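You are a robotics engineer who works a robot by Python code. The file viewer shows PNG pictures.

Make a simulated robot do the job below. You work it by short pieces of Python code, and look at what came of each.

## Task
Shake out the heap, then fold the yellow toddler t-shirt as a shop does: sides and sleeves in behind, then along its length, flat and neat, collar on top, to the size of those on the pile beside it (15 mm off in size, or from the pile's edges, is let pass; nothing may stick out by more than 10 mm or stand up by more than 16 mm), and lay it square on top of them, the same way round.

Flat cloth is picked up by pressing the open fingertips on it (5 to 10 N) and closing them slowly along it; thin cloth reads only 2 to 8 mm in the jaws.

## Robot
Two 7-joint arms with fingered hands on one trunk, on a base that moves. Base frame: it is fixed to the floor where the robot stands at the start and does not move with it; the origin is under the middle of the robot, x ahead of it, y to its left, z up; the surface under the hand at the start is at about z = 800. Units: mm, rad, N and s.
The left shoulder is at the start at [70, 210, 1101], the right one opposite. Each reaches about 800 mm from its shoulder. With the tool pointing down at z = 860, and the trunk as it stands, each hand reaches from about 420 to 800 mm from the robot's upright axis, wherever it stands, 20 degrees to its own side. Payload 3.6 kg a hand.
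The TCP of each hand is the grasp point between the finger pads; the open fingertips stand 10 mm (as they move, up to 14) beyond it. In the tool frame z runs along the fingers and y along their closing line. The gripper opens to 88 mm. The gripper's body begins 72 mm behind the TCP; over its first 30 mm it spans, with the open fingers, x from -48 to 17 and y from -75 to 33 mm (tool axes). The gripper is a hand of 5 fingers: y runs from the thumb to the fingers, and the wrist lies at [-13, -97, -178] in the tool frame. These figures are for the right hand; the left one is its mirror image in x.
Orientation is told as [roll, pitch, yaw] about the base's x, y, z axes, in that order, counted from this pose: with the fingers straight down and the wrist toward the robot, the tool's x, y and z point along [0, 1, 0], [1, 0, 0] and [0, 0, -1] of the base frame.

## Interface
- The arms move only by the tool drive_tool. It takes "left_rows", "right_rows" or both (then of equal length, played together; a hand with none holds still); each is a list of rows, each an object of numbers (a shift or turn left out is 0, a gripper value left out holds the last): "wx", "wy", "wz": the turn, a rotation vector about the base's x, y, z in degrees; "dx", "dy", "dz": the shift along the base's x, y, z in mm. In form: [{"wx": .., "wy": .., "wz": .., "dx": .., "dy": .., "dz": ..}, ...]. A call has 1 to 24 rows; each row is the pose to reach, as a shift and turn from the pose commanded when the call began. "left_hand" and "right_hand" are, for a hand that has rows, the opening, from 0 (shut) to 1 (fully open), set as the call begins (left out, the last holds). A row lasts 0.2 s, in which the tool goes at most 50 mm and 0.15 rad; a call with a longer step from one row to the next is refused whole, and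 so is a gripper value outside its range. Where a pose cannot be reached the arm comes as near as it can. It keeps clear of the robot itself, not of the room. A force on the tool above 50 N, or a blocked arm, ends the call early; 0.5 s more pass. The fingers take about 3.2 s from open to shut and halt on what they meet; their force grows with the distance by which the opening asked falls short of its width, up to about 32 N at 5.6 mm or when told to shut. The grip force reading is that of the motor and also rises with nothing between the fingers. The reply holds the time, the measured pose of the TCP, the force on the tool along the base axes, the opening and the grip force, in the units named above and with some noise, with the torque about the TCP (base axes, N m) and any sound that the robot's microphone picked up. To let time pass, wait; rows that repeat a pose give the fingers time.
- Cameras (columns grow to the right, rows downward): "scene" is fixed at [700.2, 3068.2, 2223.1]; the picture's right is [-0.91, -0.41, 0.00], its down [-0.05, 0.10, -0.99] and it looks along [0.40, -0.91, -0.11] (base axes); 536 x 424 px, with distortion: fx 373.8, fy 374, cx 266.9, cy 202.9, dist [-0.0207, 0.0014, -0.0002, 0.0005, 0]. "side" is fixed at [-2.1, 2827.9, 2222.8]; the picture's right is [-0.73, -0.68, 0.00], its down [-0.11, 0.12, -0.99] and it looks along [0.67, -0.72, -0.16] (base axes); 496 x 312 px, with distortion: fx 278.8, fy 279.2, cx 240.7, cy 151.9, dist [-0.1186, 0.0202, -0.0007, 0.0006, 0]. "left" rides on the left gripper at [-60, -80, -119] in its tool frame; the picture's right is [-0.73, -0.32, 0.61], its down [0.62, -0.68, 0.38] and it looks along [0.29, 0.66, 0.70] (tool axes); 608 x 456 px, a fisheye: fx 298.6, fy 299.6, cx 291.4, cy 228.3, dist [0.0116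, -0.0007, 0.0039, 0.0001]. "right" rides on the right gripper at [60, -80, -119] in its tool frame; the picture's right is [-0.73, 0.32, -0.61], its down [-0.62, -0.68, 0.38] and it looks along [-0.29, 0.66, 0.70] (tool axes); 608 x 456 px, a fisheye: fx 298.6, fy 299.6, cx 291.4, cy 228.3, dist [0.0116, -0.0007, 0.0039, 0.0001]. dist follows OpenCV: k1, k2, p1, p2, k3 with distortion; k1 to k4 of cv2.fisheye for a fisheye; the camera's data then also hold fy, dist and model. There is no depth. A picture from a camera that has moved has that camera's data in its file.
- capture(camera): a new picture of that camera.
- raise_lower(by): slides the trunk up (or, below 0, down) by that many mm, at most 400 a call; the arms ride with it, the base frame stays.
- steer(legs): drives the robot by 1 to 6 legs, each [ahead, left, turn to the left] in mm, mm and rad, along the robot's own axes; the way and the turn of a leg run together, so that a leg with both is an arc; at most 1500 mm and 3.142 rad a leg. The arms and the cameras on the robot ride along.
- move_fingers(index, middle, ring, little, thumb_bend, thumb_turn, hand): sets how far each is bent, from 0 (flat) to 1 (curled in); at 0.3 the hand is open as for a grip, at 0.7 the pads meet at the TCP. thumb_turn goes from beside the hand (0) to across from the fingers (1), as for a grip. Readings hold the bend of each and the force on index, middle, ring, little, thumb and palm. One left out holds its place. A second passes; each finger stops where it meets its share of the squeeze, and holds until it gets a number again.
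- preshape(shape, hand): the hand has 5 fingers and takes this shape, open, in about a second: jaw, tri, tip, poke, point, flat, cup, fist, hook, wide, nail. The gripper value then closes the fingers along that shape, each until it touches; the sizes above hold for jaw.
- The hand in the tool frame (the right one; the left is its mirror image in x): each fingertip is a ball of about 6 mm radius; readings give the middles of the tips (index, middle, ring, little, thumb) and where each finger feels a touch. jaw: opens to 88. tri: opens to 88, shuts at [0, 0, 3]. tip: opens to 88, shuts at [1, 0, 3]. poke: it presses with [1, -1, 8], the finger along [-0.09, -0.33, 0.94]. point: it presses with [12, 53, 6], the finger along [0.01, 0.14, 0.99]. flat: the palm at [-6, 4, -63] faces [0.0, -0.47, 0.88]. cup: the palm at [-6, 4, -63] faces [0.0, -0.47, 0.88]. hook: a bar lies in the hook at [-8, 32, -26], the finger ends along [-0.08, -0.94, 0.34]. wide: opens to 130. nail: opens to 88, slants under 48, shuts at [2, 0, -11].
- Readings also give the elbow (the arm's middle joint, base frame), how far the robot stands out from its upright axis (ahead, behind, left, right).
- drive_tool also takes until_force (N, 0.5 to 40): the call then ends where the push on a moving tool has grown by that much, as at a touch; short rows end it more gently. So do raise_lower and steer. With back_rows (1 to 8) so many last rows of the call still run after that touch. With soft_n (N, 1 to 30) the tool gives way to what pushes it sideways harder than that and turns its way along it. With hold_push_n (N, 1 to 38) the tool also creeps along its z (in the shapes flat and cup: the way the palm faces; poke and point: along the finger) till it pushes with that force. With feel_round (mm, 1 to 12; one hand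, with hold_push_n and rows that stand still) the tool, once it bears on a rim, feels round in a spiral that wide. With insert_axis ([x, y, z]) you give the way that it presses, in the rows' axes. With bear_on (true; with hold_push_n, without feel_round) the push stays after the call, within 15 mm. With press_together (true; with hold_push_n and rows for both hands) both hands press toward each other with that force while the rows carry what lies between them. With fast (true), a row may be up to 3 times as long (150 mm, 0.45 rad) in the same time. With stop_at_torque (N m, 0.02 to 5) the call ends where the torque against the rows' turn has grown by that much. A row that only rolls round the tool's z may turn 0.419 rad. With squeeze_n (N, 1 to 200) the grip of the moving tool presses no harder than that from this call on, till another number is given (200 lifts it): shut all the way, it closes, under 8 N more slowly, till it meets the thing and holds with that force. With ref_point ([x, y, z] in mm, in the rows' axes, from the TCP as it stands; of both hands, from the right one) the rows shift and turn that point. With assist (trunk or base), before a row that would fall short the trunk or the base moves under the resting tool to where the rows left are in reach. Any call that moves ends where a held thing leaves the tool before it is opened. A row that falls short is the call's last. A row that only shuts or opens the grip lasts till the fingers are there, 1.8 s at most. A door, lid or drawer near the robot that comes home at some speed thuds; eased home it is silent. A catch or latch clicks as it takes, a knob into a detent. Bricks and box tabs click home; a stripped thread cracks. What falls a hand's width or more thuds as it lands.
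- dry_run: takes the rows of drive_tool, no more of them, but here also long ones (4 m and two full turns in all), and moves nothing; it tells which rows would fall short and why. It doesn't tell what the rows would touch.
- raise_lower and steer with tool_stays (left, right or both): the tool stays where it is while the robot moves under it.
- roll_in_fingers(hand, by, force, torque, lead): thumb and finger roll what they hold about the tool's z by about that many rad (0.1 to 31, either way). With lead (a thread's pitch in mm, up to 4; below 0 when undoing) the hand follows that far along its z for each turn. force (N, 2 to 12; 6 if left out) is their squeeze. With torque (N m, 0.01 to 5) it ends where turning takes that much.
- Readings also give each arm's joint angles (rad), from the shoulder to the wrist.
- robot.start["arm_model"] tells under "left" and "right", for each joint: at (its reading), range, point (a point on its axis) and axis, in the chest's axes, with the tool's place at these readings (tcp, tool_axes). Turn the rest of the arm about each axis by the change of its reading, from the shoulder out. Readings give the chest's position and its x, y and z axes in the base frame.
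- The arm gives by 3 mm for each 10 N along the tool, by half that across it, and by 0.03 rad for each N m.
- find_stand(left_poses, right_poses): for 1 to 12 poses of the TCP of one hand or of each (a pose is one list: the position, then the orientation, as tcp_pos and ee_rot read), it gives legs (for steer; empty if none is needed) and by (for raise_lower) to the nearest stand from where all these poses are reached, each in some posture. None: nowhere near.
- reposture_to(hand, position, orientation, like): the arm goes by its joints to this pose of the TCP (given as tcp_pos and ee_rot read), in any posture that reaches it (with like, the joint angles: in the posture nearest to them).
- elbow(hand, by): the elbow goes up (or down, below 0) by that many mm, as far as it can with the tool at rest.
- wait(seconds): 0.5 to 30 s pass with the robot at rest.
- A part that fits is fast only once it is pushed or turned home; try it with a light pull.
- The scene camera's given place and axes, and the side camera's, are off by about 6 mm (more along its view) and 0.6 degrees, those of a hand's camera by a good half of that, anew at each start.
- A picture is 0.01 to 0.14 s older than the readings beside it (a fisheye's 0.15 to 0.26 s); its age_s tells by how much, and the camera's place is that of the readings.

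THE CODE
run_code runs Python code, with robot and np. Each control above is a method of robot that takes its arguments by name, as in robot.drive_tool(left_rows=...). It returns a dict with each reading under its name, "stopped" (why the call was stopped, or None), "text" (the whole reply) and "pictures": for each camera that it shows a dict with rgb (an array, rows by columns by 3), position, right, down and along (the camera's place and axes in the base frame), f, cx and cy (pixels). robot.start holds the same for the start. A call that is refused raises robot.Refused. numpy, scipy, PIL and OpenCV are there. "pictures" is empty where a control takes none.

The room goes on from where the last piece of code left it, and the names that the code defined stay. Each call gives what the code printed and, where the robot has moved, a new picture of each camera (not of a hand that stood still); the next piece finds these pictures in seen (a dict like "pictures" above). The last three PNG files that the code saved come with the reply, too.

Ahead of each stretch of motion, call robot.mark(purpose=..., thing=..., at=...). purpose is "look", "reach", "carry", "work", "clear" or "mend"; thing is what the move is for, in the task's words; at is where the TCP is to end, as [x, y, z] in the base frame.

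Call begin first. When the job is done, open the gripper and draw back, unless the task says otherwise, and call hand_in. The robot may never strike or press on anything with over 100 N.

Request:
begin()

```text
The code runs in /workdir/runs/start0.
time: 0.0
left_tcp_pos: [382.6, 420.8, 1092.5]
left_ee_rot: [-0.002, 0.005, 0.0]
left_wrist_force: [0.0, 0.0, 0.0]
left_moment: [0.0, 0.0, 0.0]
left_width: 87.8
left_finger_force: 0.0
left_shape: jaw
left_bend: [0.3, 0.3, 0.3, 0.3, 0.3, 0.97]
left_finger forces: [0.1, 0.1, 0.0, 0.0, 0.0, 0.1]
left_fingertips: [[-4.5, 49.5, 1.8], [9.4, 50.2, 2.7], [22.6, 50.4, 0.2], [36.0, 48.2, -17.0], [-0.6, -49.7, 0.6]]
left_joint angles: [0.77, 2.011, -0.408, 2.082, 1.852, -1.141, 0.33]
left_elbow: [5.0, 493.0, 1206.0]
right_tcp_pos: [543.1, -59.4, 1018.0]
right_ee_rot: [0.0, 0.0, 0.0]
right_wrist_force: [0.0, 0.0, 0.0]
right_moment: [0.0, 0.0, 0.0]
right_width: 87.8
right_finger_force: 0.0
right_shape: jaw
right_bend: [0.3, 0.3, 0.3, 0.3, 0.3, 0.97]
right_finger forces: [0.0, 0.0, 0.0, 0.0, 0.0, 0.1]
right_fingertips: [[4.5, 48.8, 2.0], [-9.0, 49.8, 3.5], [-22.5, 50.2, 0.3], [-35.8, 47.9, -15.8], [-0.5, -49.6, 0.7]]
right_joint angles: [2.115, 0.501, -1.929, 1.838, 1.363, -1.204, 1.391]
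right_elbow: [317.0, -334.0, 1238.0]
trunk travel left (down, up): [-637.0, 303.0]
robot x, y, heading: [-0.3, -2.1, 0.005]
stands out: [610.0, 270.0, 560.0, 400.0]
chest position: [2.2, 1.3, 1100.6]
chest axes: [[1.0, 0.0, -0.002], [0.0, 1.0, -0.0011], [0.002, 0.0011, 1.0]]
at 0 s; pictures: scene, right, left, side
```

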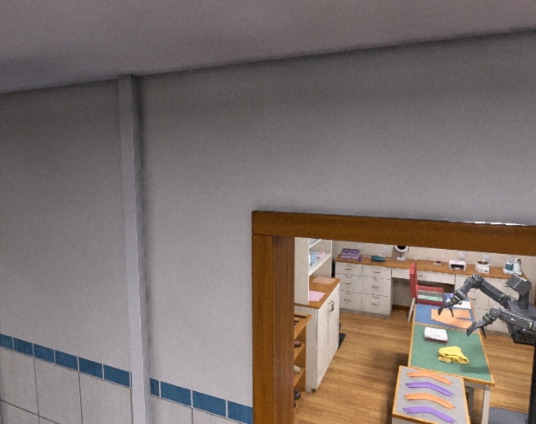

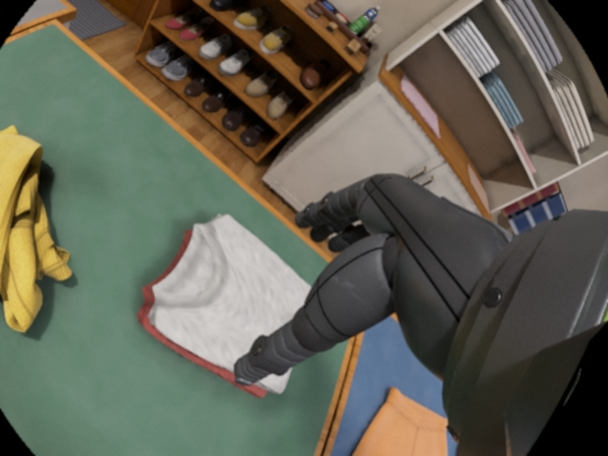

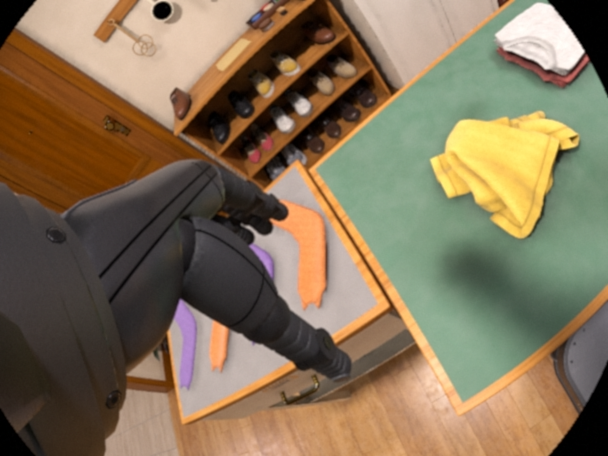

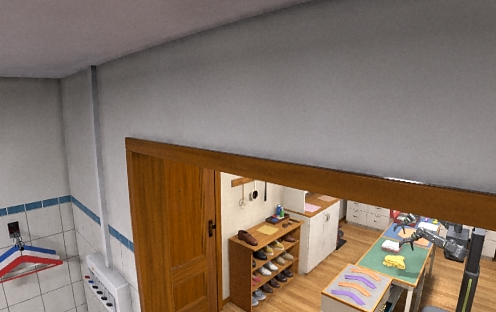

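```python
import numpy as np, cv2, json
from PIL import Image
print(robot.start.keys())
for k,v in robot.start['pictures'].items():
    print(k,{kk:(vv if kk!='rgb' else vv.shape) for kk,vv in v.items()})
print(robot.start['arm_model'])
print(robot.start['text'])
```

```text
dict_keys(['stopped', 'text', 'time', 'left_tcp_pos', 'left_ee_rot', 'left_wrist_force', 'left_moment', 'left_width', 'left_finger_force', 'left_shape', 'left_bend', 'left_finger forces', 'left_fingertips', 'left_joint angles', 'left_elbow', 'right_tcp_pos', 'right_ee_rot', 'right_wrist_force', 'right_moment', 'right_width', 'right_finger_force', 'right_shape', 'right_bend', 'right_finger forces', 'right_fingertips', 'right_joint angles', 'right_elbow', 'trunk travel left (down, up)', 'robot x, y, heading', 'stands out', 'chest position', 'chest axes', 'pictures', 'arm_model'])
scene {'position': array([ 700.2, 3068.2, 2223.1]), 'right': array([-0.9135, -0.4069,  0.    ]), 'down': array([-0.0461,  0.1034, -0.9936]), 'along': array([ 0.4043, -0.9076, -0.1132]), 'f': 373.8, 'cx': 266.9, 'cy': 202.9, 'fy': 374.0, 'dist': array([-0.0207,  0.0014, -0.0002,  0.0005,  0.    ]), 'model': 'radial', 'age_s': 0.123, 'rgb': (424, 536, 3)}
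right {'position': array([4.6370e+02, 5.0000e-01, 1.1371e+03]), 'right': array([ 0.321 , -0.7266,  0.6075]), 'down': array([-0.6808, -0.6229, -0.3854]), 'along': array([ 0.6584, -0.2898, -0.6947]), 'f': 298.6, 'cx': 291.4, 'cy': 228.3, 'fy': 299.6, 'dist': array([ 0.0116, -0.0007,  0.0039,  0.0001]), 'model': 'fisheye', 'age_s': 0.201, 'rgb': (456, 608, 3)}
left {'position': array([ 303.1,  362.8, 1211.9]), 'right': array([-0.3259, -0.7267, -0.6048]), 'down': array([-0.6818,  0.6238, -0.382 ]), 'along': array([ 0.6548,  0.2879, -0.6988]), 'f': 298.6, 'cx': 291.4, 'cy': 228.3, 'fy': 299.6, 'dist': array([ 0.0116, -0.0007,  0.0039,  0.0001]), 'model': 'fisheye', 'age_s': 0.246, 'rgb': (456, 608, 3)}
side {'position': array([-2.1000e+00,  2.8279e+03,  2.2228e+03]), 'right': array([-0.7299, -0.6835,  0.    ]), 'down': array([-0.1122,  0.1198, -0.9864]), 'along': array([ 0.6743, -0.72  , -0.1641]), 'f': 278.8, 'cx': 240.7, 'cy': 151.9, 'fy': 279.2, 'dist': array([-0.1186,  0.0202, -0.0007,  0.0006,  0.    ]), 'model': 'radial', 'age_s': 0.104, 'rgb': (312, 496, 3)}
{'left': {'at': [0.76986, 2.01114, -0.40876, 2.082, 1.85127, -1.1411, 0.33004], 'range': [[-1.15192, 2.96706], [-0.40143, 2.56563], [-2.56563, 2.56563], [0.03491, 2.51327], [-2.86234, 2.86234], [-1.41372, 1.41372], [-3.00197, 3.00197]], 'point': [[67.8, 141.1, 0.4], [67.8, 209.0, 0.5], [40.4, 292.2, 28.7], [3.0, 491.3, 105.7], [95.8, 489.2, 136.0], [281.5, 430.8, 172.4], [314.6, 430.8, 128.4]], 'axis': [[0.0, -1.0, -0.0011], [0.7167, -0.0008, 0.6974], [0.2973, -0.9042, -0.3065], [0.2941, 0.3922, -0.8716], [-0.9377, 0.2951, -0.1836], [-0.2594, -0.9458, -0.1955], [-0.6009, -0.0004, 0.7993]], 'slides': [False, False, False, False, False, False, False], 'tcp': [378.2, 418.3, -5.5], 'tool_axes': [[0.0004, 1.0, 0.0008],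 [1.0, -0.0004, -0.0011], [-0.0011, 0.0008, -1.0]]}, 'right': {'at': [2.11464, 0.50161, -1.92876, 1.83713, 1.3638, -1.2034, 1.39138], 'range': [[-1.15192, 2.96706], [-0.40143, 2.56563], [-2.56563, 2.56563], [0.03491, 2.51327], [-2.86234, 2.86234], [-1.41372, 1.41372], [-3.00197, 3.00197]], 'point': [[67.8, -143.6, 0.1], [67.8, -211.6, 0.0], [136.8, -255.8, 41.9], [314.2, -335.3, 137.6], [372.2, -256.9, 132.9], [441.4, -74.9, 96.8], [474.7, -74.7, 53.1]], 'axis': [[0.0, -1.0, -0.0011], [0.5191, 0.001, -0.8547], [0.7494, -0.4813, 0.4546], [-0.3422, 0.3062, 0.8883], [0.3496, 0.919, -0.1822], [0.7832, -0.18, 0.5951], [0.6054, 0.0027, -0.7959]], 'slides': [False, False, False, False, False, False, False], 'tcp': [539.1, -61.7, -80.5], 'tool_axes': [[-0.0004, 1.0, 0.0031], [1.0, 0.0004, 0.0045], [0.0045, 0.0031, -1.0]]}}
time: 0.0
left_tcp_pos: [382.6, 420.8, 1092.5]
left_ee_rot: [-0.002, 0.005, 0.0]
left_wrist_force: [0.0, 0.0, 0.0]
left_moment: [0.0, 0.0, 0.0]
left_width: 87.8
left_finger_force: 0.0
left_shape: jaw
left_bend: [0.3, 0.3, 0.3, 0.3, 0.3, 0.97]
left_finger forces: [0.1, 0.1, 0.0, 0.0, 0.0, 0.1]
left_fingertips: [[-4.5, 49.5, 1.8], [9.4, 50.2, 2.7], [22.6, 50.4, 0.2], [36.0, 48.2, -17.0], [-0.6, -49.7, 0.6]]
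left_joint angles: [0.77, 2.011, -0.408, 2.082, 1.852, -1.141, 0.33]
left_elbow: [5.0, 493.0, 1206.0]
right_tcp_pos: [543.1, -59.4, 1018.0]
right_ee_rot: [0.0, 0.0, 0.0]
right_wrist_force: [0.0, 0.0, 0.0]
right_moment: [0.0, 0.0, 0.0]
right_width: 87.8
right_finger_force: 0.0
right_shape: jaw
right_bend: [0.3, 0.3, 0.3, 0.3, 0.3, 0.97]
right_finger forces: [0.0, 0.0, 0.0, 0.0, 0.0, 0.1]
right_fingertips: [[4.5, 48.8, 2.0], [-9.0, 49.8, 3.5], [-22.5, 50.2, 0.3], [-35.8, 47.9, -15.8], [-0.5, -49.6, 0.7]]
right_joint angles: [2.115, 0.501, -1.929, 1.838, 1.363, -1.204, 1.391]
right_elbow: [317.0, -334.0, 1238.0]
trunk travel left (down, up): [-637.0, 303.0]
robot x, y, heading: [-0.3, -2.1, 0.005]
stands out: [610.0, 270.0, 560.0, 400.0]
chest position: [2.2, 1.3, 1100.6]
chest axes: [[1.0, 0.0, -0.002], [0.0, 1.0, -0.0011], [0.002, 0.0011, 1.0]]
at 0 s; pictures: none, as the robot has not moved
```

```python
def proj(c,P):
    P=np.asarray(P,float); sh=P.shape[:-1]; P=P.reshape(-1,3)-c['position']
    x=P@c['right']; y=P@c['down']; z=P@c['along']
    d=c['dist']
    if c['model']=='fisheye':
        r=np.hypot(x,y); th=np.arctan2(r,z)
        td=th*(1+d[0]*th**2+d[1]*th**4+d[2]*th**6+d[3]*th**8)
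        u=c['cx']+c['f']*td*x/np.maximum(r,1e-9); v=c['cy']+c['fy']*td*y/np.maximum(r,1e-9)
        bad=th>1.5
    else:
        a=x/z;b=y/z;r2=a*a+b*b;k=1+d[0]*r2+d[1]*r2**2+d[4]*r2**3
        u=c['cx']+c['f']*(a*k+2*d[2]*a*b+d[3]*(r2+2*a*a)); v=c['cy']+c['fy']*(b*k+d[2]*(r2+2*b*b)+2*d[3]*a*b)
        bad=z<=0
    u=np.where(bad,-1e4,u);v=np.where(bad,-1e4,v)
    return np.stack([u,v],-1).reshape(*sh,2)
def ray(c,u,v):
    K=np.array([[c['f'],0,c['cx']],[0,c['fy'],c['cy']],[0,0,1.]])
    if c['model']=='fisheye':
        a=(u-c['cx'])/c['f'];b=(v-c['cy'])/c['fy'];td=np.hypot(a,b);th=td;d=c['dist']
        for _ in range(20): th=td/(1+d[0]*th**2+d[1]*th**4+d[2]*th**6+d[3]*th**8)
        w=np.array([np.sin(th)*a/max(td,1e-9),np.sin(th)*b/max(td,1e-9),np.cos(th)])
    else:
        p=cv2.undistortPoints(np.array([[[u,v]]],float),K,np.array(c['dist']))[0,0]; w=np.array([p[0],p[1],1])
    w=w[0]*c['right']+w[1]*c['down']+w[2]*c['along']; return w/np.linalg.norm(w)
def onz(c,u,v,z=800):
    w=ray(c,u,v); return c['position']+w*(z-c['position'][2])/w[2]
def tri(obs):
    A=np.zeros((3,3));b=np.zeros(3)
    for c,u,v in obs:
        w=ray(c,u,v);M=np.eye(3)-np.outer(w,w);A+=M;b+=M@c['position']
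    P=np.linalg.solve(A,b)
    return P,[np.round(proj(c,P)-[u,v],1) for c,u,v in obs]
def top(c,z=800,xr=(250,950),yr=(-350,600),s=1.0,grid=50,lab=True):
    # picture: up = +x, left = +y
    xs=np.arange(xr[1],xr[0],-1/s); ys=np.arange(yr[1],yr[0],-1/s)
    X,Y=np.meshgrid(xs,ys,indexing='ij')
    uv=proj(c,np.stack([X,Y,np.full_like(X,z)],-1)).astype(np.float32)
    im=cv2.remap(np.ascontiguousarray(c['rgb']),uv[...,0],uv[...,1],cv2.INTER_CUBIC)
    if grid:
        ov=im.copy()
        for x in range(int(np.ceil(xr[0]/grid)*grid),int(xr[1]),grid):
            r=int(round((xr[1]-x)*s)); cv2.line(ov,(0,r),(im.shape[1],r),(0,0,0),1)
        for y in range(int(np.ceil(yr[0]/grid)*grid),int(yr[1]),grid):
            q=int(round((yr[1]-y)*s)); cv2.line(ov,(q,0),(q,im.shape[0]),(0,0,0),1)
        im=cv2.addWeighted(im,0.8,ov,0.2,0)
        if lab:
            for x in range(int(np.ceil(xr[0]/grid)*grid),int(xr[1]),grid):
                r=int(round((xr[1]-x)*s)); cv2.putText(im,str(x),(2,r-2),0,0.4,(255,255,255),1,cv2.LINE_AA)
            for y in range(int(np.ceil(yr[0]/grid)*grid),int(yr[1]),grid):
                q=int(round((yr[1]-y)*s)); cv2.putText(im,str(y),(q+2,12),0,0.4,(255,255,255),1,cv2.LINE_AA)
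    return im
def save(n,im): Image.fromarray(im).save(n+'.png')
def zoom(c,box,k):
    u0,v0,u1,v1=box
    return cv2.resize(np.ascontiguousarray(c['rgb'][v0:v1,u0:u1]),None,fx=k,fy=k,interpolation=cv2.INTER_CUBIC)
S=robot.start['pictures']
save('a',top(S['left'],xr=(200,1050),yr=(-400,700)))
save('b',top(S['right'],xr=(200,1050),yr=(-400,700)))
save('c',np.hstack([zoom(S['scene'],(390,260,536,424),5),zoom(S['side'],(330,190,496,312),5).copy()[:, :0].repeat(1,0)[:0].reshape(820,0,3)]))
```

```text
at 0 s; pictures: a.png, b.png, c.png
```

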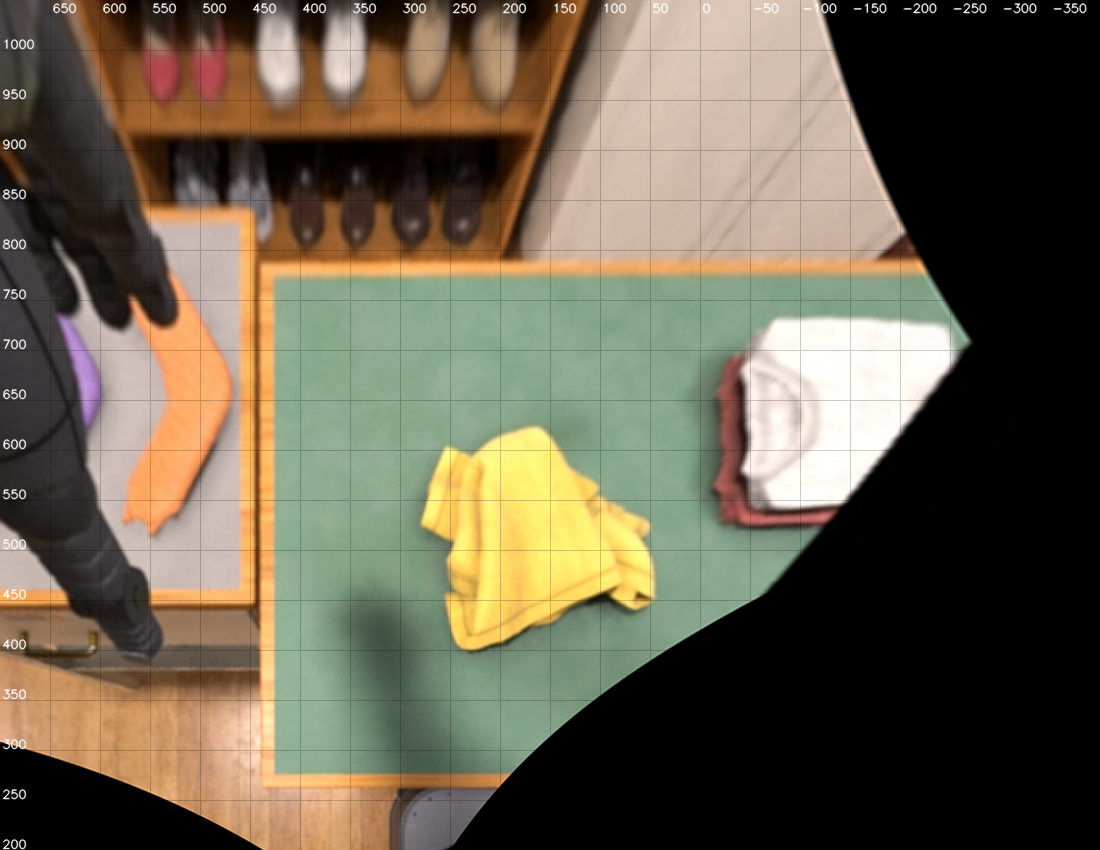

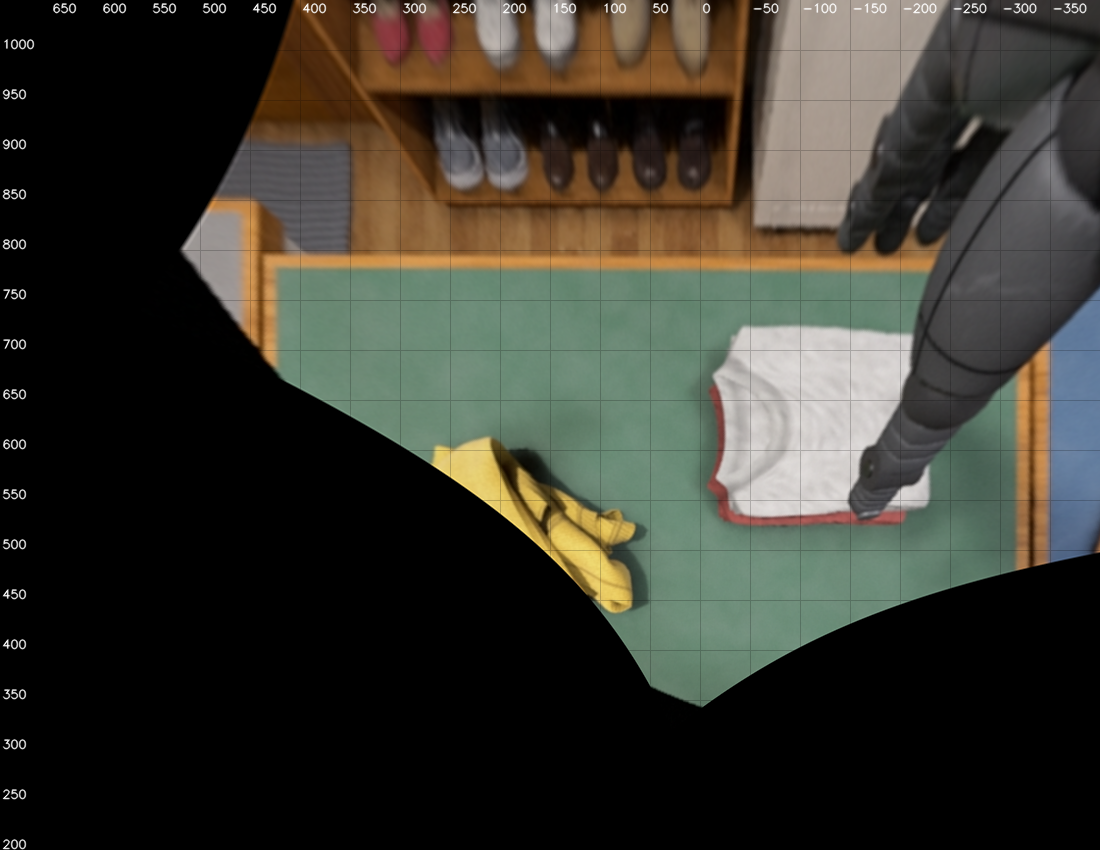

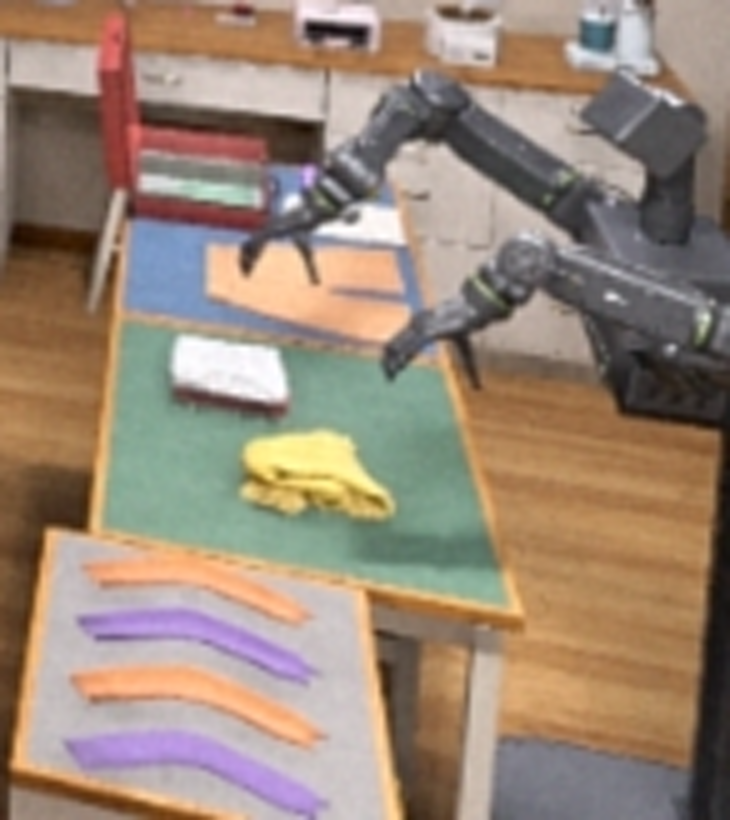

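```python
def cap(n,k=1):
    cs=[robot.capture(camera=n)['pictures'][n] for _ in range(k)]
    c=dict(cs[0]); c['rgb']=np.mean([x['rgb'].astype(float) for x in cs],0).round().astype(np.uint8)
    for key in ('position','right','down','along'): c[key]=np.mean([x[key] for x in cs],0)
    return c
L0=cap('left',4);R0=cap('right',4);SC0=cap('scene',6);SD0=cap('side',6)
save('a',zoom(L0,(410,0,608,260),4))
save('b',zoom(R0,(0,100,340,420),3))
save('c',np.hstack([zoom(SC0,(405,315,495,385),8),zoom(SD0,(360,225,430,295),8)]))
```

```text
at 0 s; pictures: a.png, b.png, c.png
```

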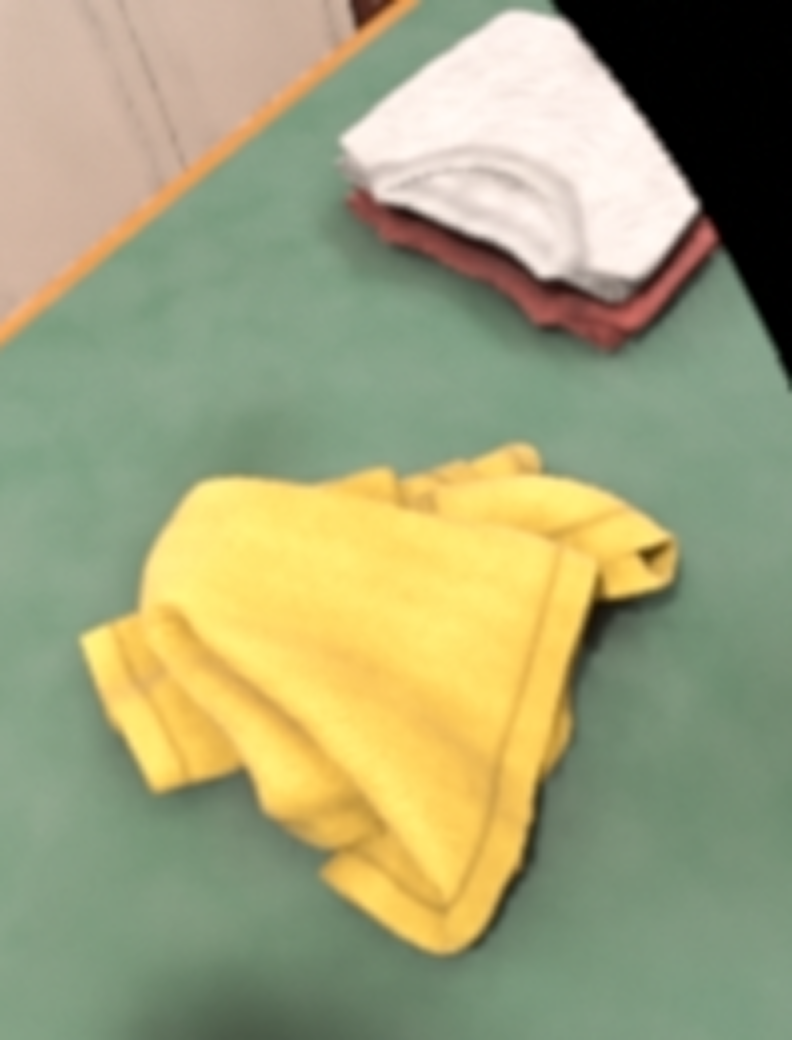

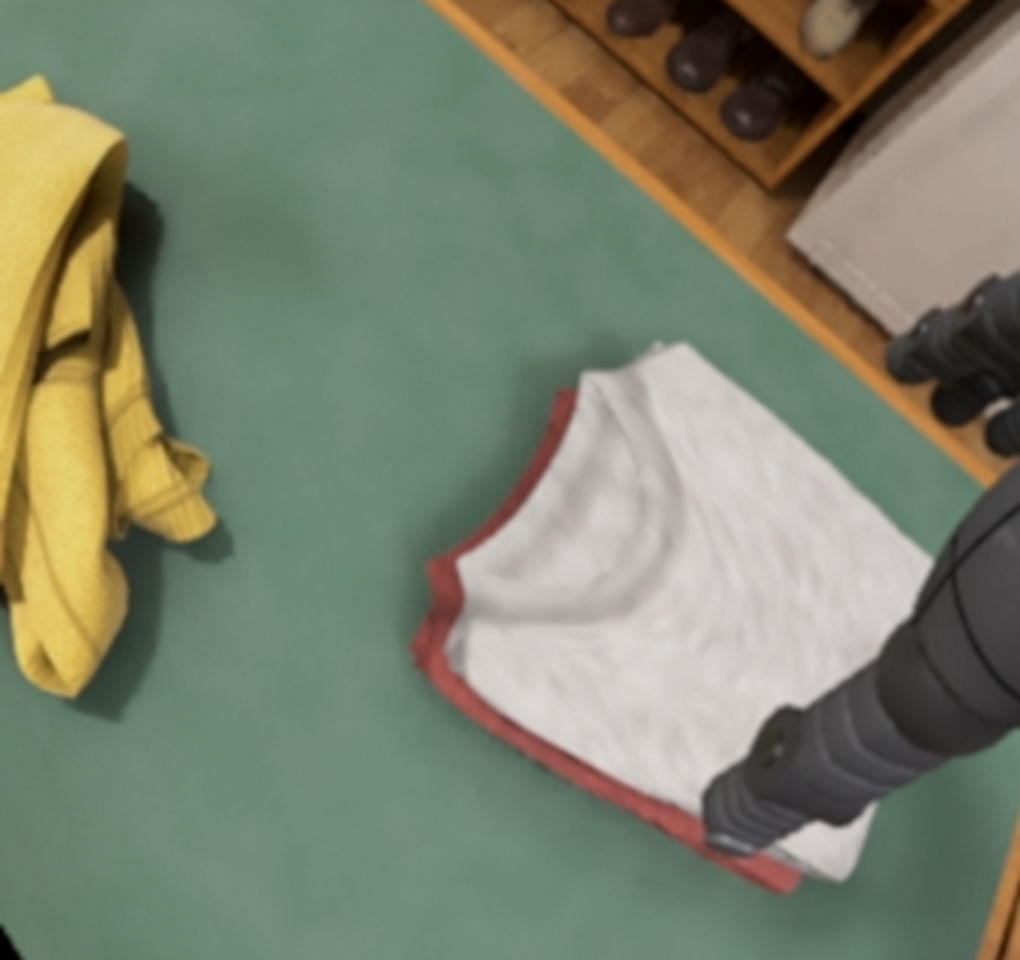

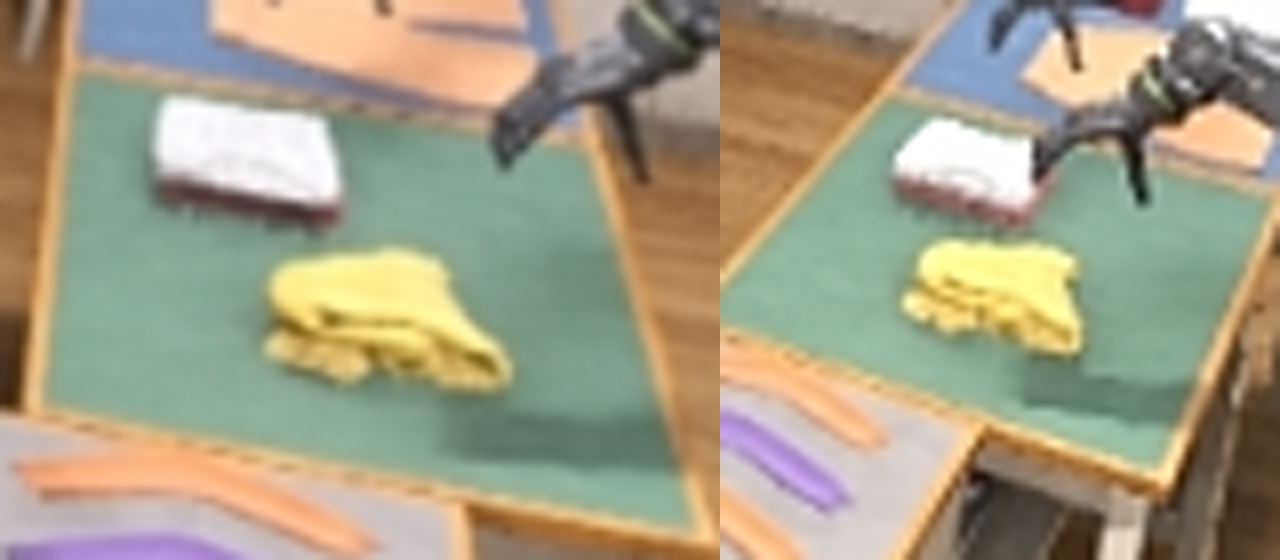

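```python
def Lz(u,v): return (L0,410+(u+.5)/4-.5,(v+.5)/4-.5)
def Rz(u,v): return (R0,(u+.5)/3-.5,100+(v+.5)/3-.5)
for n,a,b in [('collar near',Lz(543,278),Rz(458,560)),('collar far',Lz(372,198),Rz(582,373)),('far shoulder',Lz(340,143),Rz(685,345)),('near shoulder',Lz(645,280),Rz(470,680)),('red near',Lz(613,350),Rz(415,660)),('red collar near',Lz(540,325),Rz(428,565)),('heap tip',Lz(660,585),Rz(70,693)),('collar tip',Lz(525,447),Rz(212,525)),('heap top',Lz(215,482),Rz(122,138)),('sleeve',Lz(80,637),Rz(40,75))]:
    print(n,*tri([a,b]))
save('a',np.hstack([top(L0,z=828,xr=(480,780),yr=(-280,40),s=2),top(R0,z=828,xr=(480,780),yr=(-280,40),s=2)]))
save('b',top(L0,z=820,xr=(350,650),yr=(20,340),s=3))
```

```text
collar near [562.38058034 -14.99336932 827.36613758] [array([-0.9, -0.4]), array([-0.5,  1.6])]
collar far [655.75140223 -11.22649565 829.95838221] [array([0., 0.]), array([-0.,  0.])]
far shoulder [697.75118441 -39.24559462 830.68974123] [array([-0.4, -0.3]), array([-0.4,  0.8])]
near shoulder [526.87364315 -41.37180665 830.03542176] [array([-2.1, -0.8]), array([-0.8,  3.7])]
red near [529.78929156 -23.58421571 799.10777543] [array([-0.8, -0.3]), array([-0.3,  1.4])]
red collar near [560.35392226  -7.91394822 806.19185179] [array([-0.9, -0.4]), array([-0.5,  1.6])]
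heap tip [443.2022925   70.21297102 800.78796849] [array([-0.5, -0.2]), array([-0.1,  0.8])]
collar tip [519.81415094  62.38961672 813.11308701] [array([-0.8, -0.4]), array([-0.4,  1.4])]
heap top [588.39254151 179.82659815 844.67255149] [array([-2. , -1.4]), array([-1.6,  3.3])]
sleeve [599.69525595 256.61713189 807.90913967] [array([-0.8, -0.6]), array([-0.6,  1.2])]
at 0 s; pictures: a.png, b.png
```

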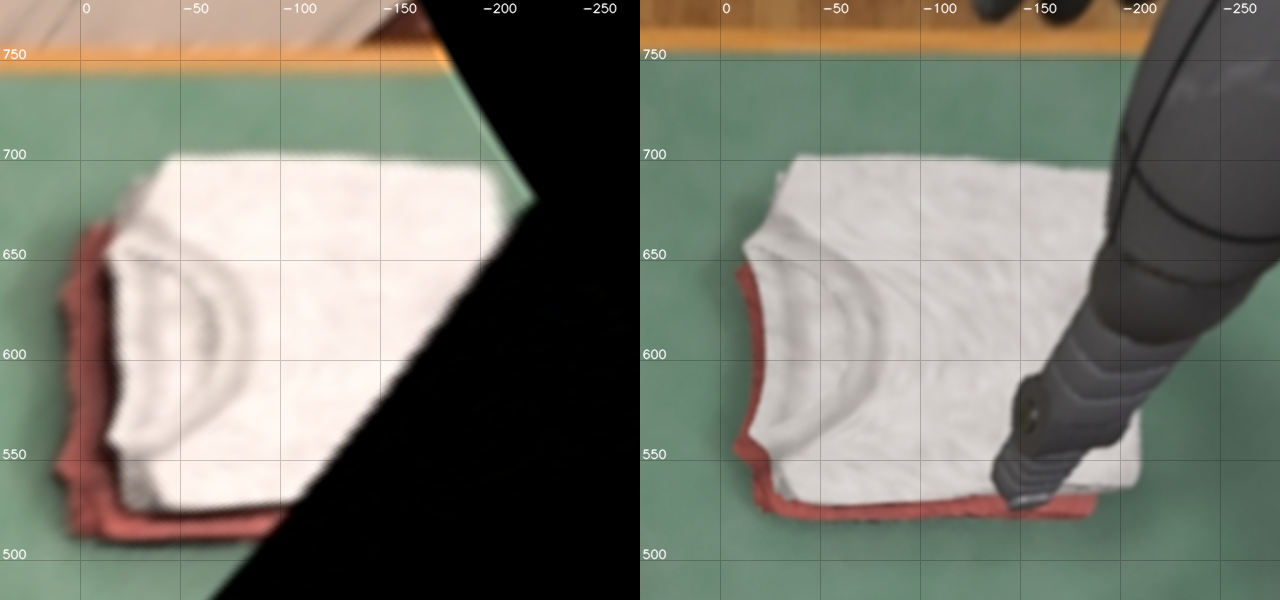

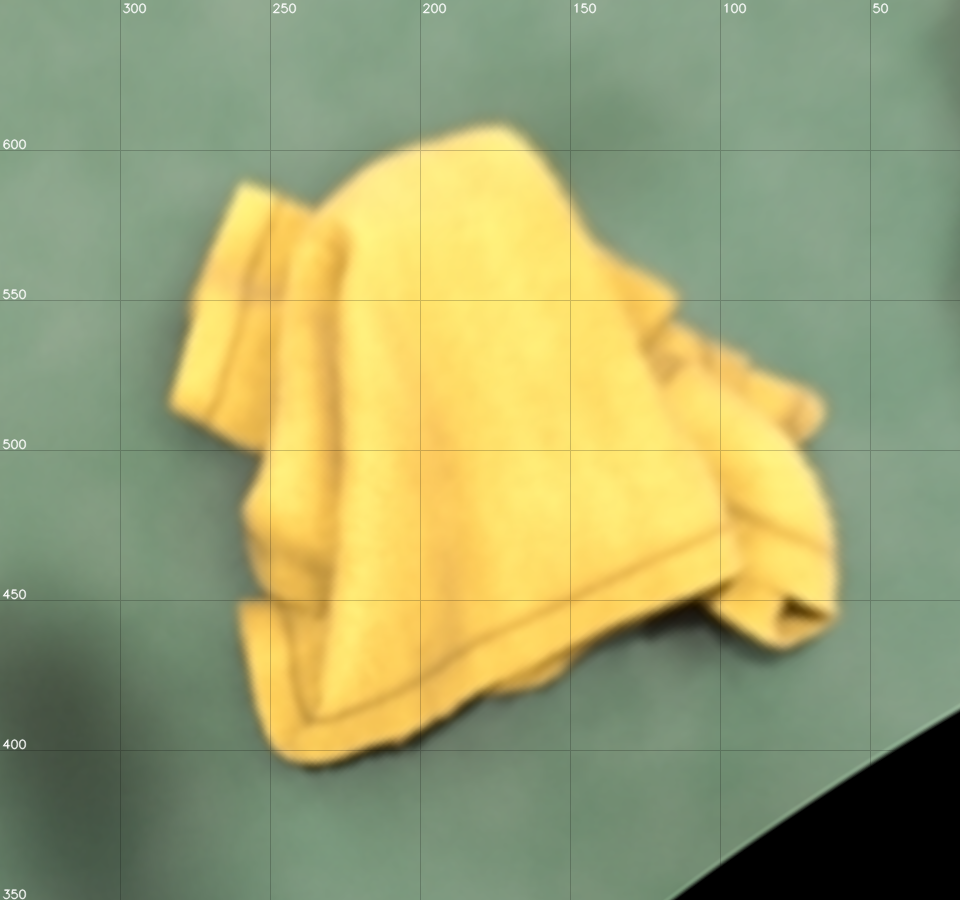

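```python
from scipy.spatial.transform import Rotation as Rot, Slerp
from scipy.optimize import least_squares
AM=robot.start['arm_model']
R0m=np.array([[0,1,0],[1,0,0],[0,0,-1.]]).T
def RM(rpy): return Rot.from_euler('xyz',rpy).as_matrix()@R0m
def rod(a,t):
    K=np.array([[0,-a[2],a[1]],[a[2],0,-a[0]],[-a[1],a[0],0]]); return np.eye(3)+np.sin(t)*K+(1-np.cos(t))*K@K
AMn={h:dict(at=np.array(m['at']),rng=np.array(m['range']),pt=np.array(m['point']),ax=np.array(m['axis'])/np.linalg.norm(m['axis'],axis=1)[:,None],tcp=np.array(m['tcp']),R=np.array(m['tool_axes']).T) for h,m in AM.items()}
def fk(h,q):
    m=AMn[h];R=np.eye(3);t=np.zeros(3);pts=[];axs=[]
    for i in range(7):
        pts.append(R@m['pt'][i]+t);axs.append(R@m['ax'][i])
        Ri=rod(m['ax'][i],q[i]-m['at'][i]); t=R@(m['pt'][i]-Ri@m['pt'][i])+t; R=R@Ri
    return R@m['tcp']+t,R@m['R'],np.array(pts),np.array(axs)
def ik(h,p,R,q0=None,chest=(2.2,1.3,1100.6),head=0,it=80):
    m=AMn[h];q=(m['at'] if q0 is None else np.array(q0)).copy()
    Rh=rod(np.array([0,0,1.]),-head); p=Rh@(np.array(p,float)-chest); R=Rh@R
    lo=m['rng'][:,0]+.04;hi=m['rng'][:,1]-.04
    for _ in range(it):
        pp,RR,pts,axs=fk(h,q)
        e=np.r_[(p-pp)/300,Rot.from_matrix(R@RR.T).as_rotvec()]
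        if np.linalg.norm(e)<1e-3: break
        J=np.vstack([np.cross(axs,pp-pts).T/300,axs.T])
        for k in range(3):
            dq=J.T@np.linalg.solve(J@J.T+0.003*np.eye(6),e)
            blk=((q<=lo)&(dq<0))|((q>=hi)&(dq>0))
            if not blk.any(): break
            J[:,blk]=0
        dq*=min(1,0.3/max(np.abs(dq).max(),1e-9)); q=np.clip(q+dq,lo,hi)
    return q,np.linalg.norm(e),Rh.T@pts.T+np.array(chest)[:,None]
for cz in (1100,1200,1280):
  print('chest z',cz)
  for x in (330,400,480,560,640,720):
    s=''
    for y in (-300,-150,0,150,300):
        ok=[yw for yw in range(-120,181,15) if ik('right',[x,y,812],RM([0,0,np.radians(yw)]),chest=(2,0,cz),it=40)[1]<5e-3]
        s+=f' y{y}:{(min(ok),max(ok),len(ok)) if ok else None}'
    print(x,s)
```

```text
chest z 1100
330  y-300:(30, 165, 10) y-150:(60, 180, 9) y0:(-30, 180, 15) y150:(15, 180, 12) y300:(60, 105, 4)
400  y-300:(-30, 150, 13) y-150:(-60, 180, 17) y0:(-75, 180, 18) y150:(-15, 165, 13) y300:(60, 90, 3)
480  y-300:(-75, 135, 15) y-150:(-105, 150, 18) y0:(-75, 150, 16) y150:(-15, 135, 11) y300:None
560  y-300:(-90, 105, 14) y-150:(-90, 120, 15) y0:(-60, 120, 13) y150:(-15, 90, 8) y300:None
640  y-300:(-90, 75, 12) y-150:(-75, 90, 12) y0:(-45, 75, 9) y150:(15, 45, 3) y300:None
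720  y-300:(-60, 30, 7) y-150:(-45, 45, 7) y0:(0, 15, 2) y150:None y300:None
chest z 1200
330  y-300:(-30, 180, 15) y-150:(0, 180, 13) y0:(-15, 180, 14) y150:(15, 180, 12) y300:(60, 90, 3)
400  y-300:(-60, 180, 17) y-150:(-45, 180, 16) y0:(-60, 180, 16) y150:(0, 150, 11) y300:None
480  y-300:(-120, 150, 19) y-150:(-90, 165, 18) y0:(-75, 150, 16) y150:(-15, 120, 10) y300:None
560  y-300:(-105, 105, 15) y-150:(-90, 120, 15) y0:(-60, 105, 12) y150:(-15, 75, 7) y300:None
640  y-300:(-90, 60, 11) y-150:(-75, 75, 11) y0:(-45, 60, 8) y150:None y300:None
720  y-300:(-30, 0, 3) y-150:(-15, 15, 3) y0:None y150:None y300:None
chest z 1280
330  y-300:(-45, 180, 16) y-150:(0, 180, 13) y0:(0, 180, 12) y150:(0, 165, 12) y300:None
400  y-300:(-75, 180, 18) y-150:(-45, 180, 16) y0:(-60, 180, 17) y150:(-15, 135, 11) y300:None
480  y-300:(-120, 135, 18) y-150:(-105, 165, 19) y0:(-75, 135, 15) y150:(-15, 105, 9) y300:None
560  y-300:(-105, 75, 13) y-150:(-90, 90, 13) y0:(-60, 90, 11) y150:(15, 60, 4) y300:None
640  y-300:(-60, 30, 7) y-150:(-45, 45, 7) y0:(-15, 45, 5) y150:None y300:None
720  y-300:None y-150:None y0:None y150:None y300:None
at 0 s; pictures: none, as the robot has not moved
```

```python
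save('a',zoom(SD0,(330,200,496,312),7))
save('b',zoom(SC0,(440,340,536,424),9))
save('c',np.hstack([top(L0,z=z,xr=(-50,500),yr=(50,550),s=1) for z in (150,300)]))
def Sz(u,v): return (SC0,390+(u+.5)/5-.5,260+(v+.5)/5-.5)
print(onz(*Sz(522,612),800))
```

```text
[271.10236244 418.35412016 800.        ]
at 0 s; pictures: a.png, b.png, c.png
```

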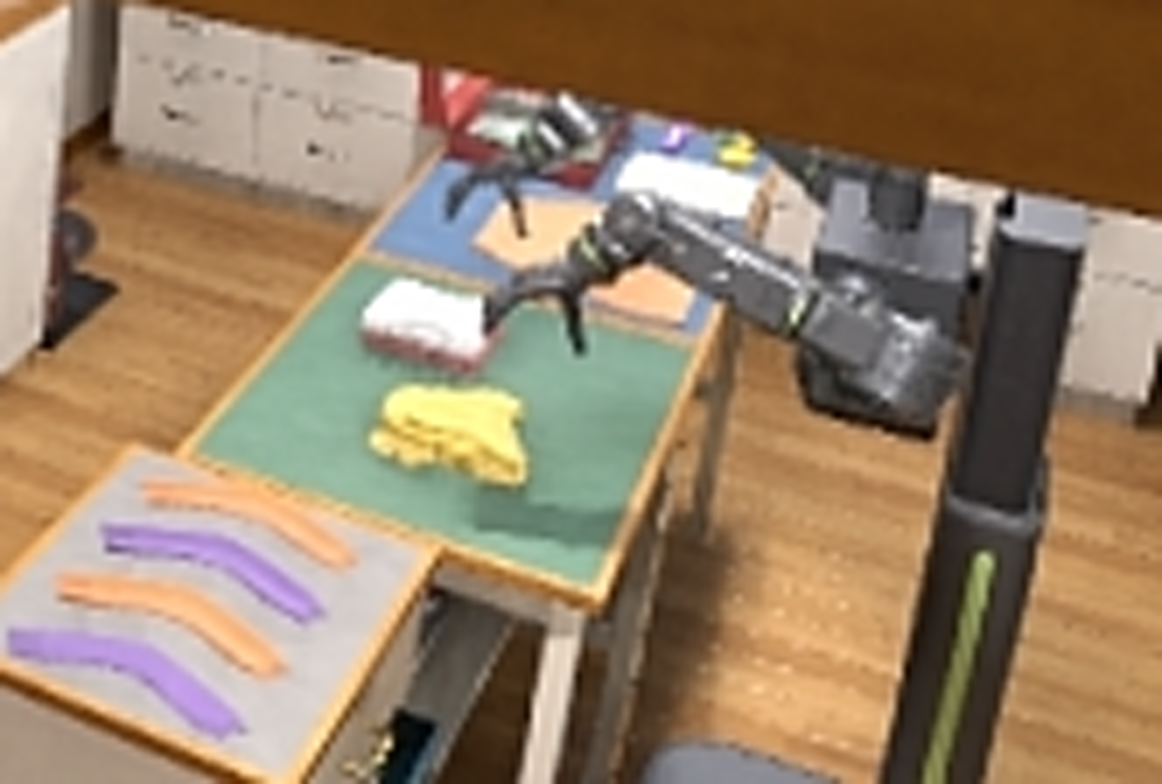

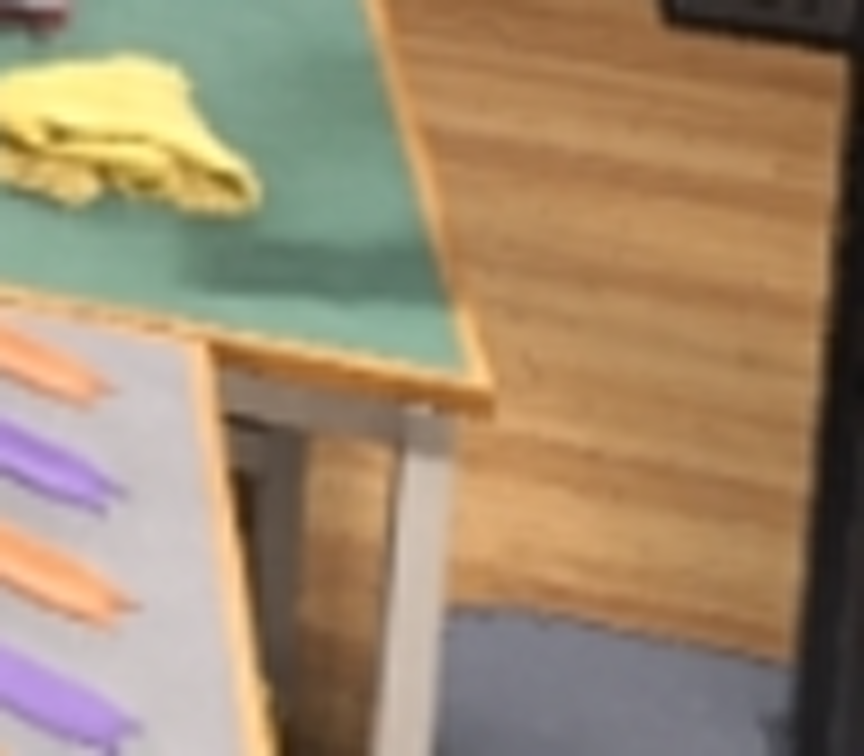

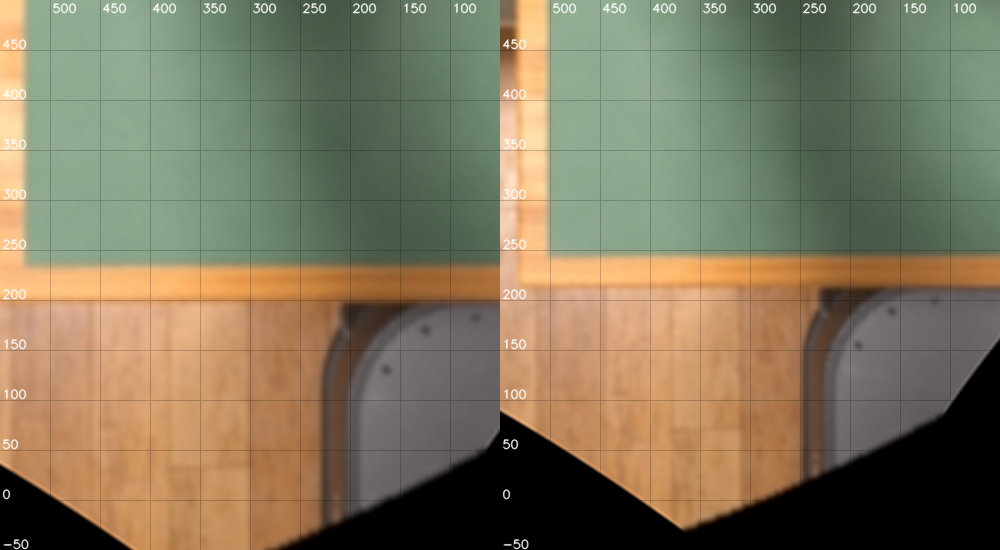

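```python
ST=dict(robot.start); LOG=[]
def upd(r):
    global ST
    ST=r; return r
def pose(h): return np.array(ST[h+'_tcp_pos'],float),RM(ST[h+'_ee_rot'])
def O(yaw=0,pitch=0,roll=0): return RM(np.radians([roll,pitch,yaw]))
def show(r=None):
    r=r or ST
    print('t',r['time'],'stopped',r['stopped'],'base',r.get('robot x, y, heading'),'chest z',r['chest position'][2])
    for h in('left','right'):
        print(' ',h,r[h+'_tcp_pos'],np.round(np.degrees(r[h+'_ee_rot']),1),'F',r[h+'_wrist_force'],'w',r[h+'_width'],'g',r[h+'_finger_force'],r[h+'_finger forces'],'q',r[h+'_joint angles'])
    ex=[l for l in r['text'].split('\n') if not l.startswith(('left_','right_','time','trunk travel','robot x','stands out','chest ','at '))]
    if ex: print('  >>',ex)
def path(h,wps,start=None):
    p,R=start or pose(h); P=[p];Rs=[R]
    for w in wps:
        if isinstance(w,tuple): P.append(np.array(w[0],float));Rs.append(w[1])
        else: P.append(np.array(w,float));Rs.append(Rs[-1])
    return np.array(P),Rs
def plan(left=None,right=None,step=40,rstep=0.13,n=None,smooth=True):
    # both hands have the same number of waypoints and pass them together
    pa={h:path(h,w) for h,w in(('left',left),('right',right)) if w is not None}
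    m=len(next(iter(pa.values()))[0])
    cost=np.zeros(m-1)
    for P,Rs in pa.values():
        assert len(P)==m
        for i in range(m-1):
            cost[i]=max(cost[i],np.linalg.norm(P[i+1]-P[i])/step,Rot.from_matrix(Rs[i+1]@Rs[i].T).magnitude()/rstep,1e-3)
    T=np.r_[0,np.cumsum(cost)]
    from scipy.interpolate import PchipInterpolator
    N=n or max(1,int(np.ceil(T[-1])))
    while True:
        ts=np.linspace(0,T[-1],N+1); ts[-1]=T[-1]; out={};ok=True
        for h,(P,Rs) in pa.items():
            pp=PchipInterpolator(T,P)(ts) if smooth and m>2 else np.array([np.interp(ts,T,P[:,k]) for k in range(3)]).T
            rr=Slerp(T,Rot.from_matrix(np.array(Rs)))(ts)
            if np.linalg.norm(np.diff(pp,axis=0),axis=1).max()>max(49,step*1.2 if step>50 else 0): ok=False
            out[h]=[(pp[i],rr[i].as_matrix()) for i in range(1,N+1)]
        if ok: return out
        N+=1
def rows(h,seq):
    p,R=pose(h);o=[]
    for pp,RR in seq:
        d=pp-p;w=np.degrees(Rot.from_matrix(RR@R.T).as_rotvec())
        o.append(dict(dx=float(d[0]),dy=float(d[1]),dz=float(d[2]),wx=float(w[0]),wy=float(w[1]),wz=float(w[2])))
    return o
def dry(left=None,right=None,**k):
    pl=plan(left,right,**k); N=len(next(iter(pl.values())))
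    idx=np.unique(np.linspace(0,N-1,min(N,24)).round().astype(int))
    r=robot.dry_run(**{h+'_rows':rows(h,[s[i] for i in idx]) for h,s in pl.items()})
    print('dry',N,'rows:',r['text'][:900])
def go(left=None,right=None,step=40,rstep=0.13,n=None,smooth=True,quiet=False,**k):
    pl=plan(left,right,step,rstep,n,smooth); N=len(next(iter(pl.values())))
    for i in range(0,N,24):
        r=upd(robot.drive_tool(**{h+'_rows':rows(h,s[i:i+24]) for h,s in pl.items()},**k))
        if r['stopped']: break
    if not quiet: show()
    return r
robot.mark(purpose='reach',thing='yellow t-shirt',at=[460,100,940])
upd(robot.steer(legs=[[0,170,0]])); show()
dry(left=[([440,300,950],O(-20))],right=[([460,70,950],O(20))])
```

```text
t 2.2 stopped None base [-0.4, 168.2, -0.009] chest z 1100.6
  left [382.5, 587.7, 1092.7] [-0.1  0.4  0. ] F [-0.3, -0.4, 0.4] w 87.8 g 0.1 [0.0, 0.0, 0.0, 0.1, 0.0, 0.0] q [0.77, 2.011, -0.408, 2.082, 1.852, -1.143, 0.33]
  right [542.9, 107.7, 1017.9] [0. 0. 0.] F [-0.2, -0.2, 0.3] w 87.8 g 0.0 [0.0, 0.0, 0.1, 0.0, 0.0, 0.0] q [2.115, 0.501, -1.929, 1.838, 1.365, -1.204, 1.391]
dry 9 rows: every row is in reach
left fingertips at the last pose, as now bent (base frame): [[483.0, 278.0, 949.0], [489.0, 291.0, 948.0], [494.0, 304.0, 951.0], [496.0, 317.0, 967.0], [392.0, 317.0, 950.0]]
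right fingertips at the last pose, as now bent (base frame): [[503.0, 91.0, 949.0], [509.0, 78.0, 948.0], [514.0, 65.0, 951.0], [516.0, 52.0, 967.0], [412.0, 53.0, 950.0]]
at 2 s; pictures: scene, right, left, side
```

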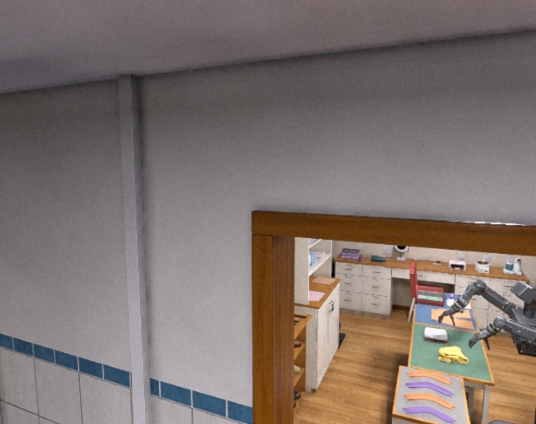

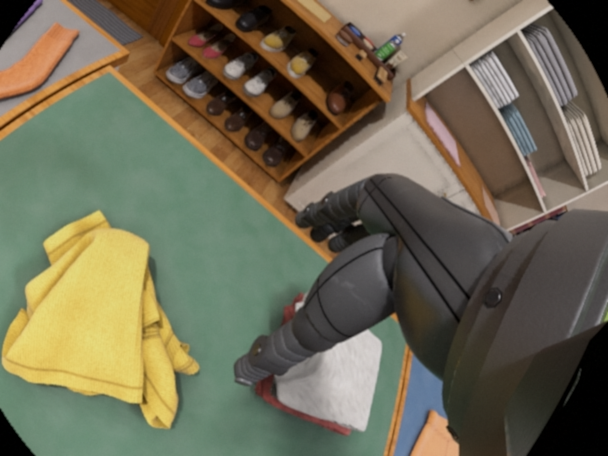

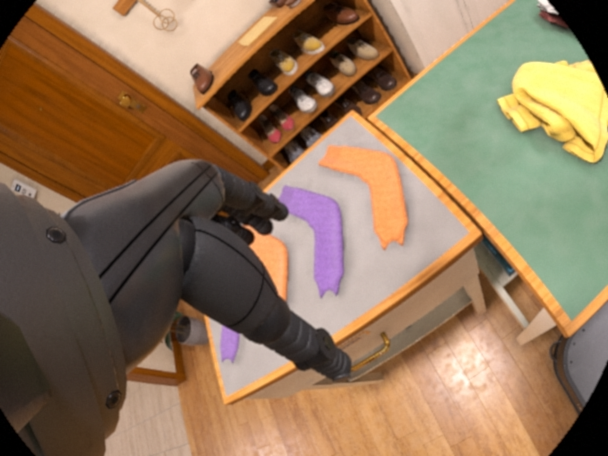

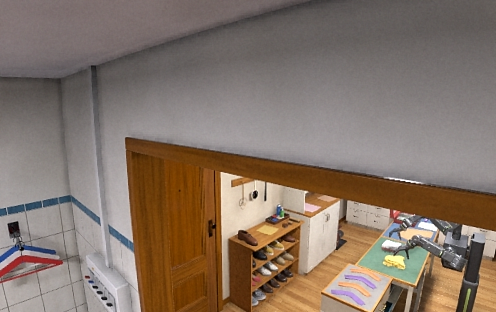

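```python
R1=cap('right',4);L1=cap('left',4)
go(left=[([430,310,950],O(-20))],right=[([450,60,950],O(20))],left_hand=0.6,right_hand=0.6)
R2=cap('right',4);L2=cap('left',4)
save('a',zoom(R1,(0,195,220,440),4))
save('b',top(R2,z=825,xr=(350,650),yr=(20,340),s=3))
save('c',top(L2,z=825,xr=(350,650),yr=(20,340),s=3))
```

```text
t 4.5 stopped None base [-0.4, 168.2, -0.009] chest z 1100.9
  left [429.1, 309.6, 950.0] [ -0.1   0.1 -20. ] F [0.0, -0.2, 0.1] w 53.5 g 0.0 [0.1, 0.0, 0.0, 0.1, 0.1, 0.0] q [-0.63, 2.365, 0.621, 2.395, 1.143, -0.717, 1.374]
  right [449.1, 59.8, 950.6] [ 0.1  0.1 20.1] F [-0.2, 0.0, 0.0] w 53.0 g 0.0 [0.0, 0.0, 0.1, 0.0, 0.0, 0.1] q [2.079, 0.85, -2.025, 2.302, 1.148, -1.025, 1.257]
  >> ["left joints allow a turn about the tool's z of: [0.349, -0.873]", "right joints allow a turn about the tool's z of: [2.094, -2.269]"]
at 4 s; pictures: scene, right, left, side, a.png, b.png, c.png
```

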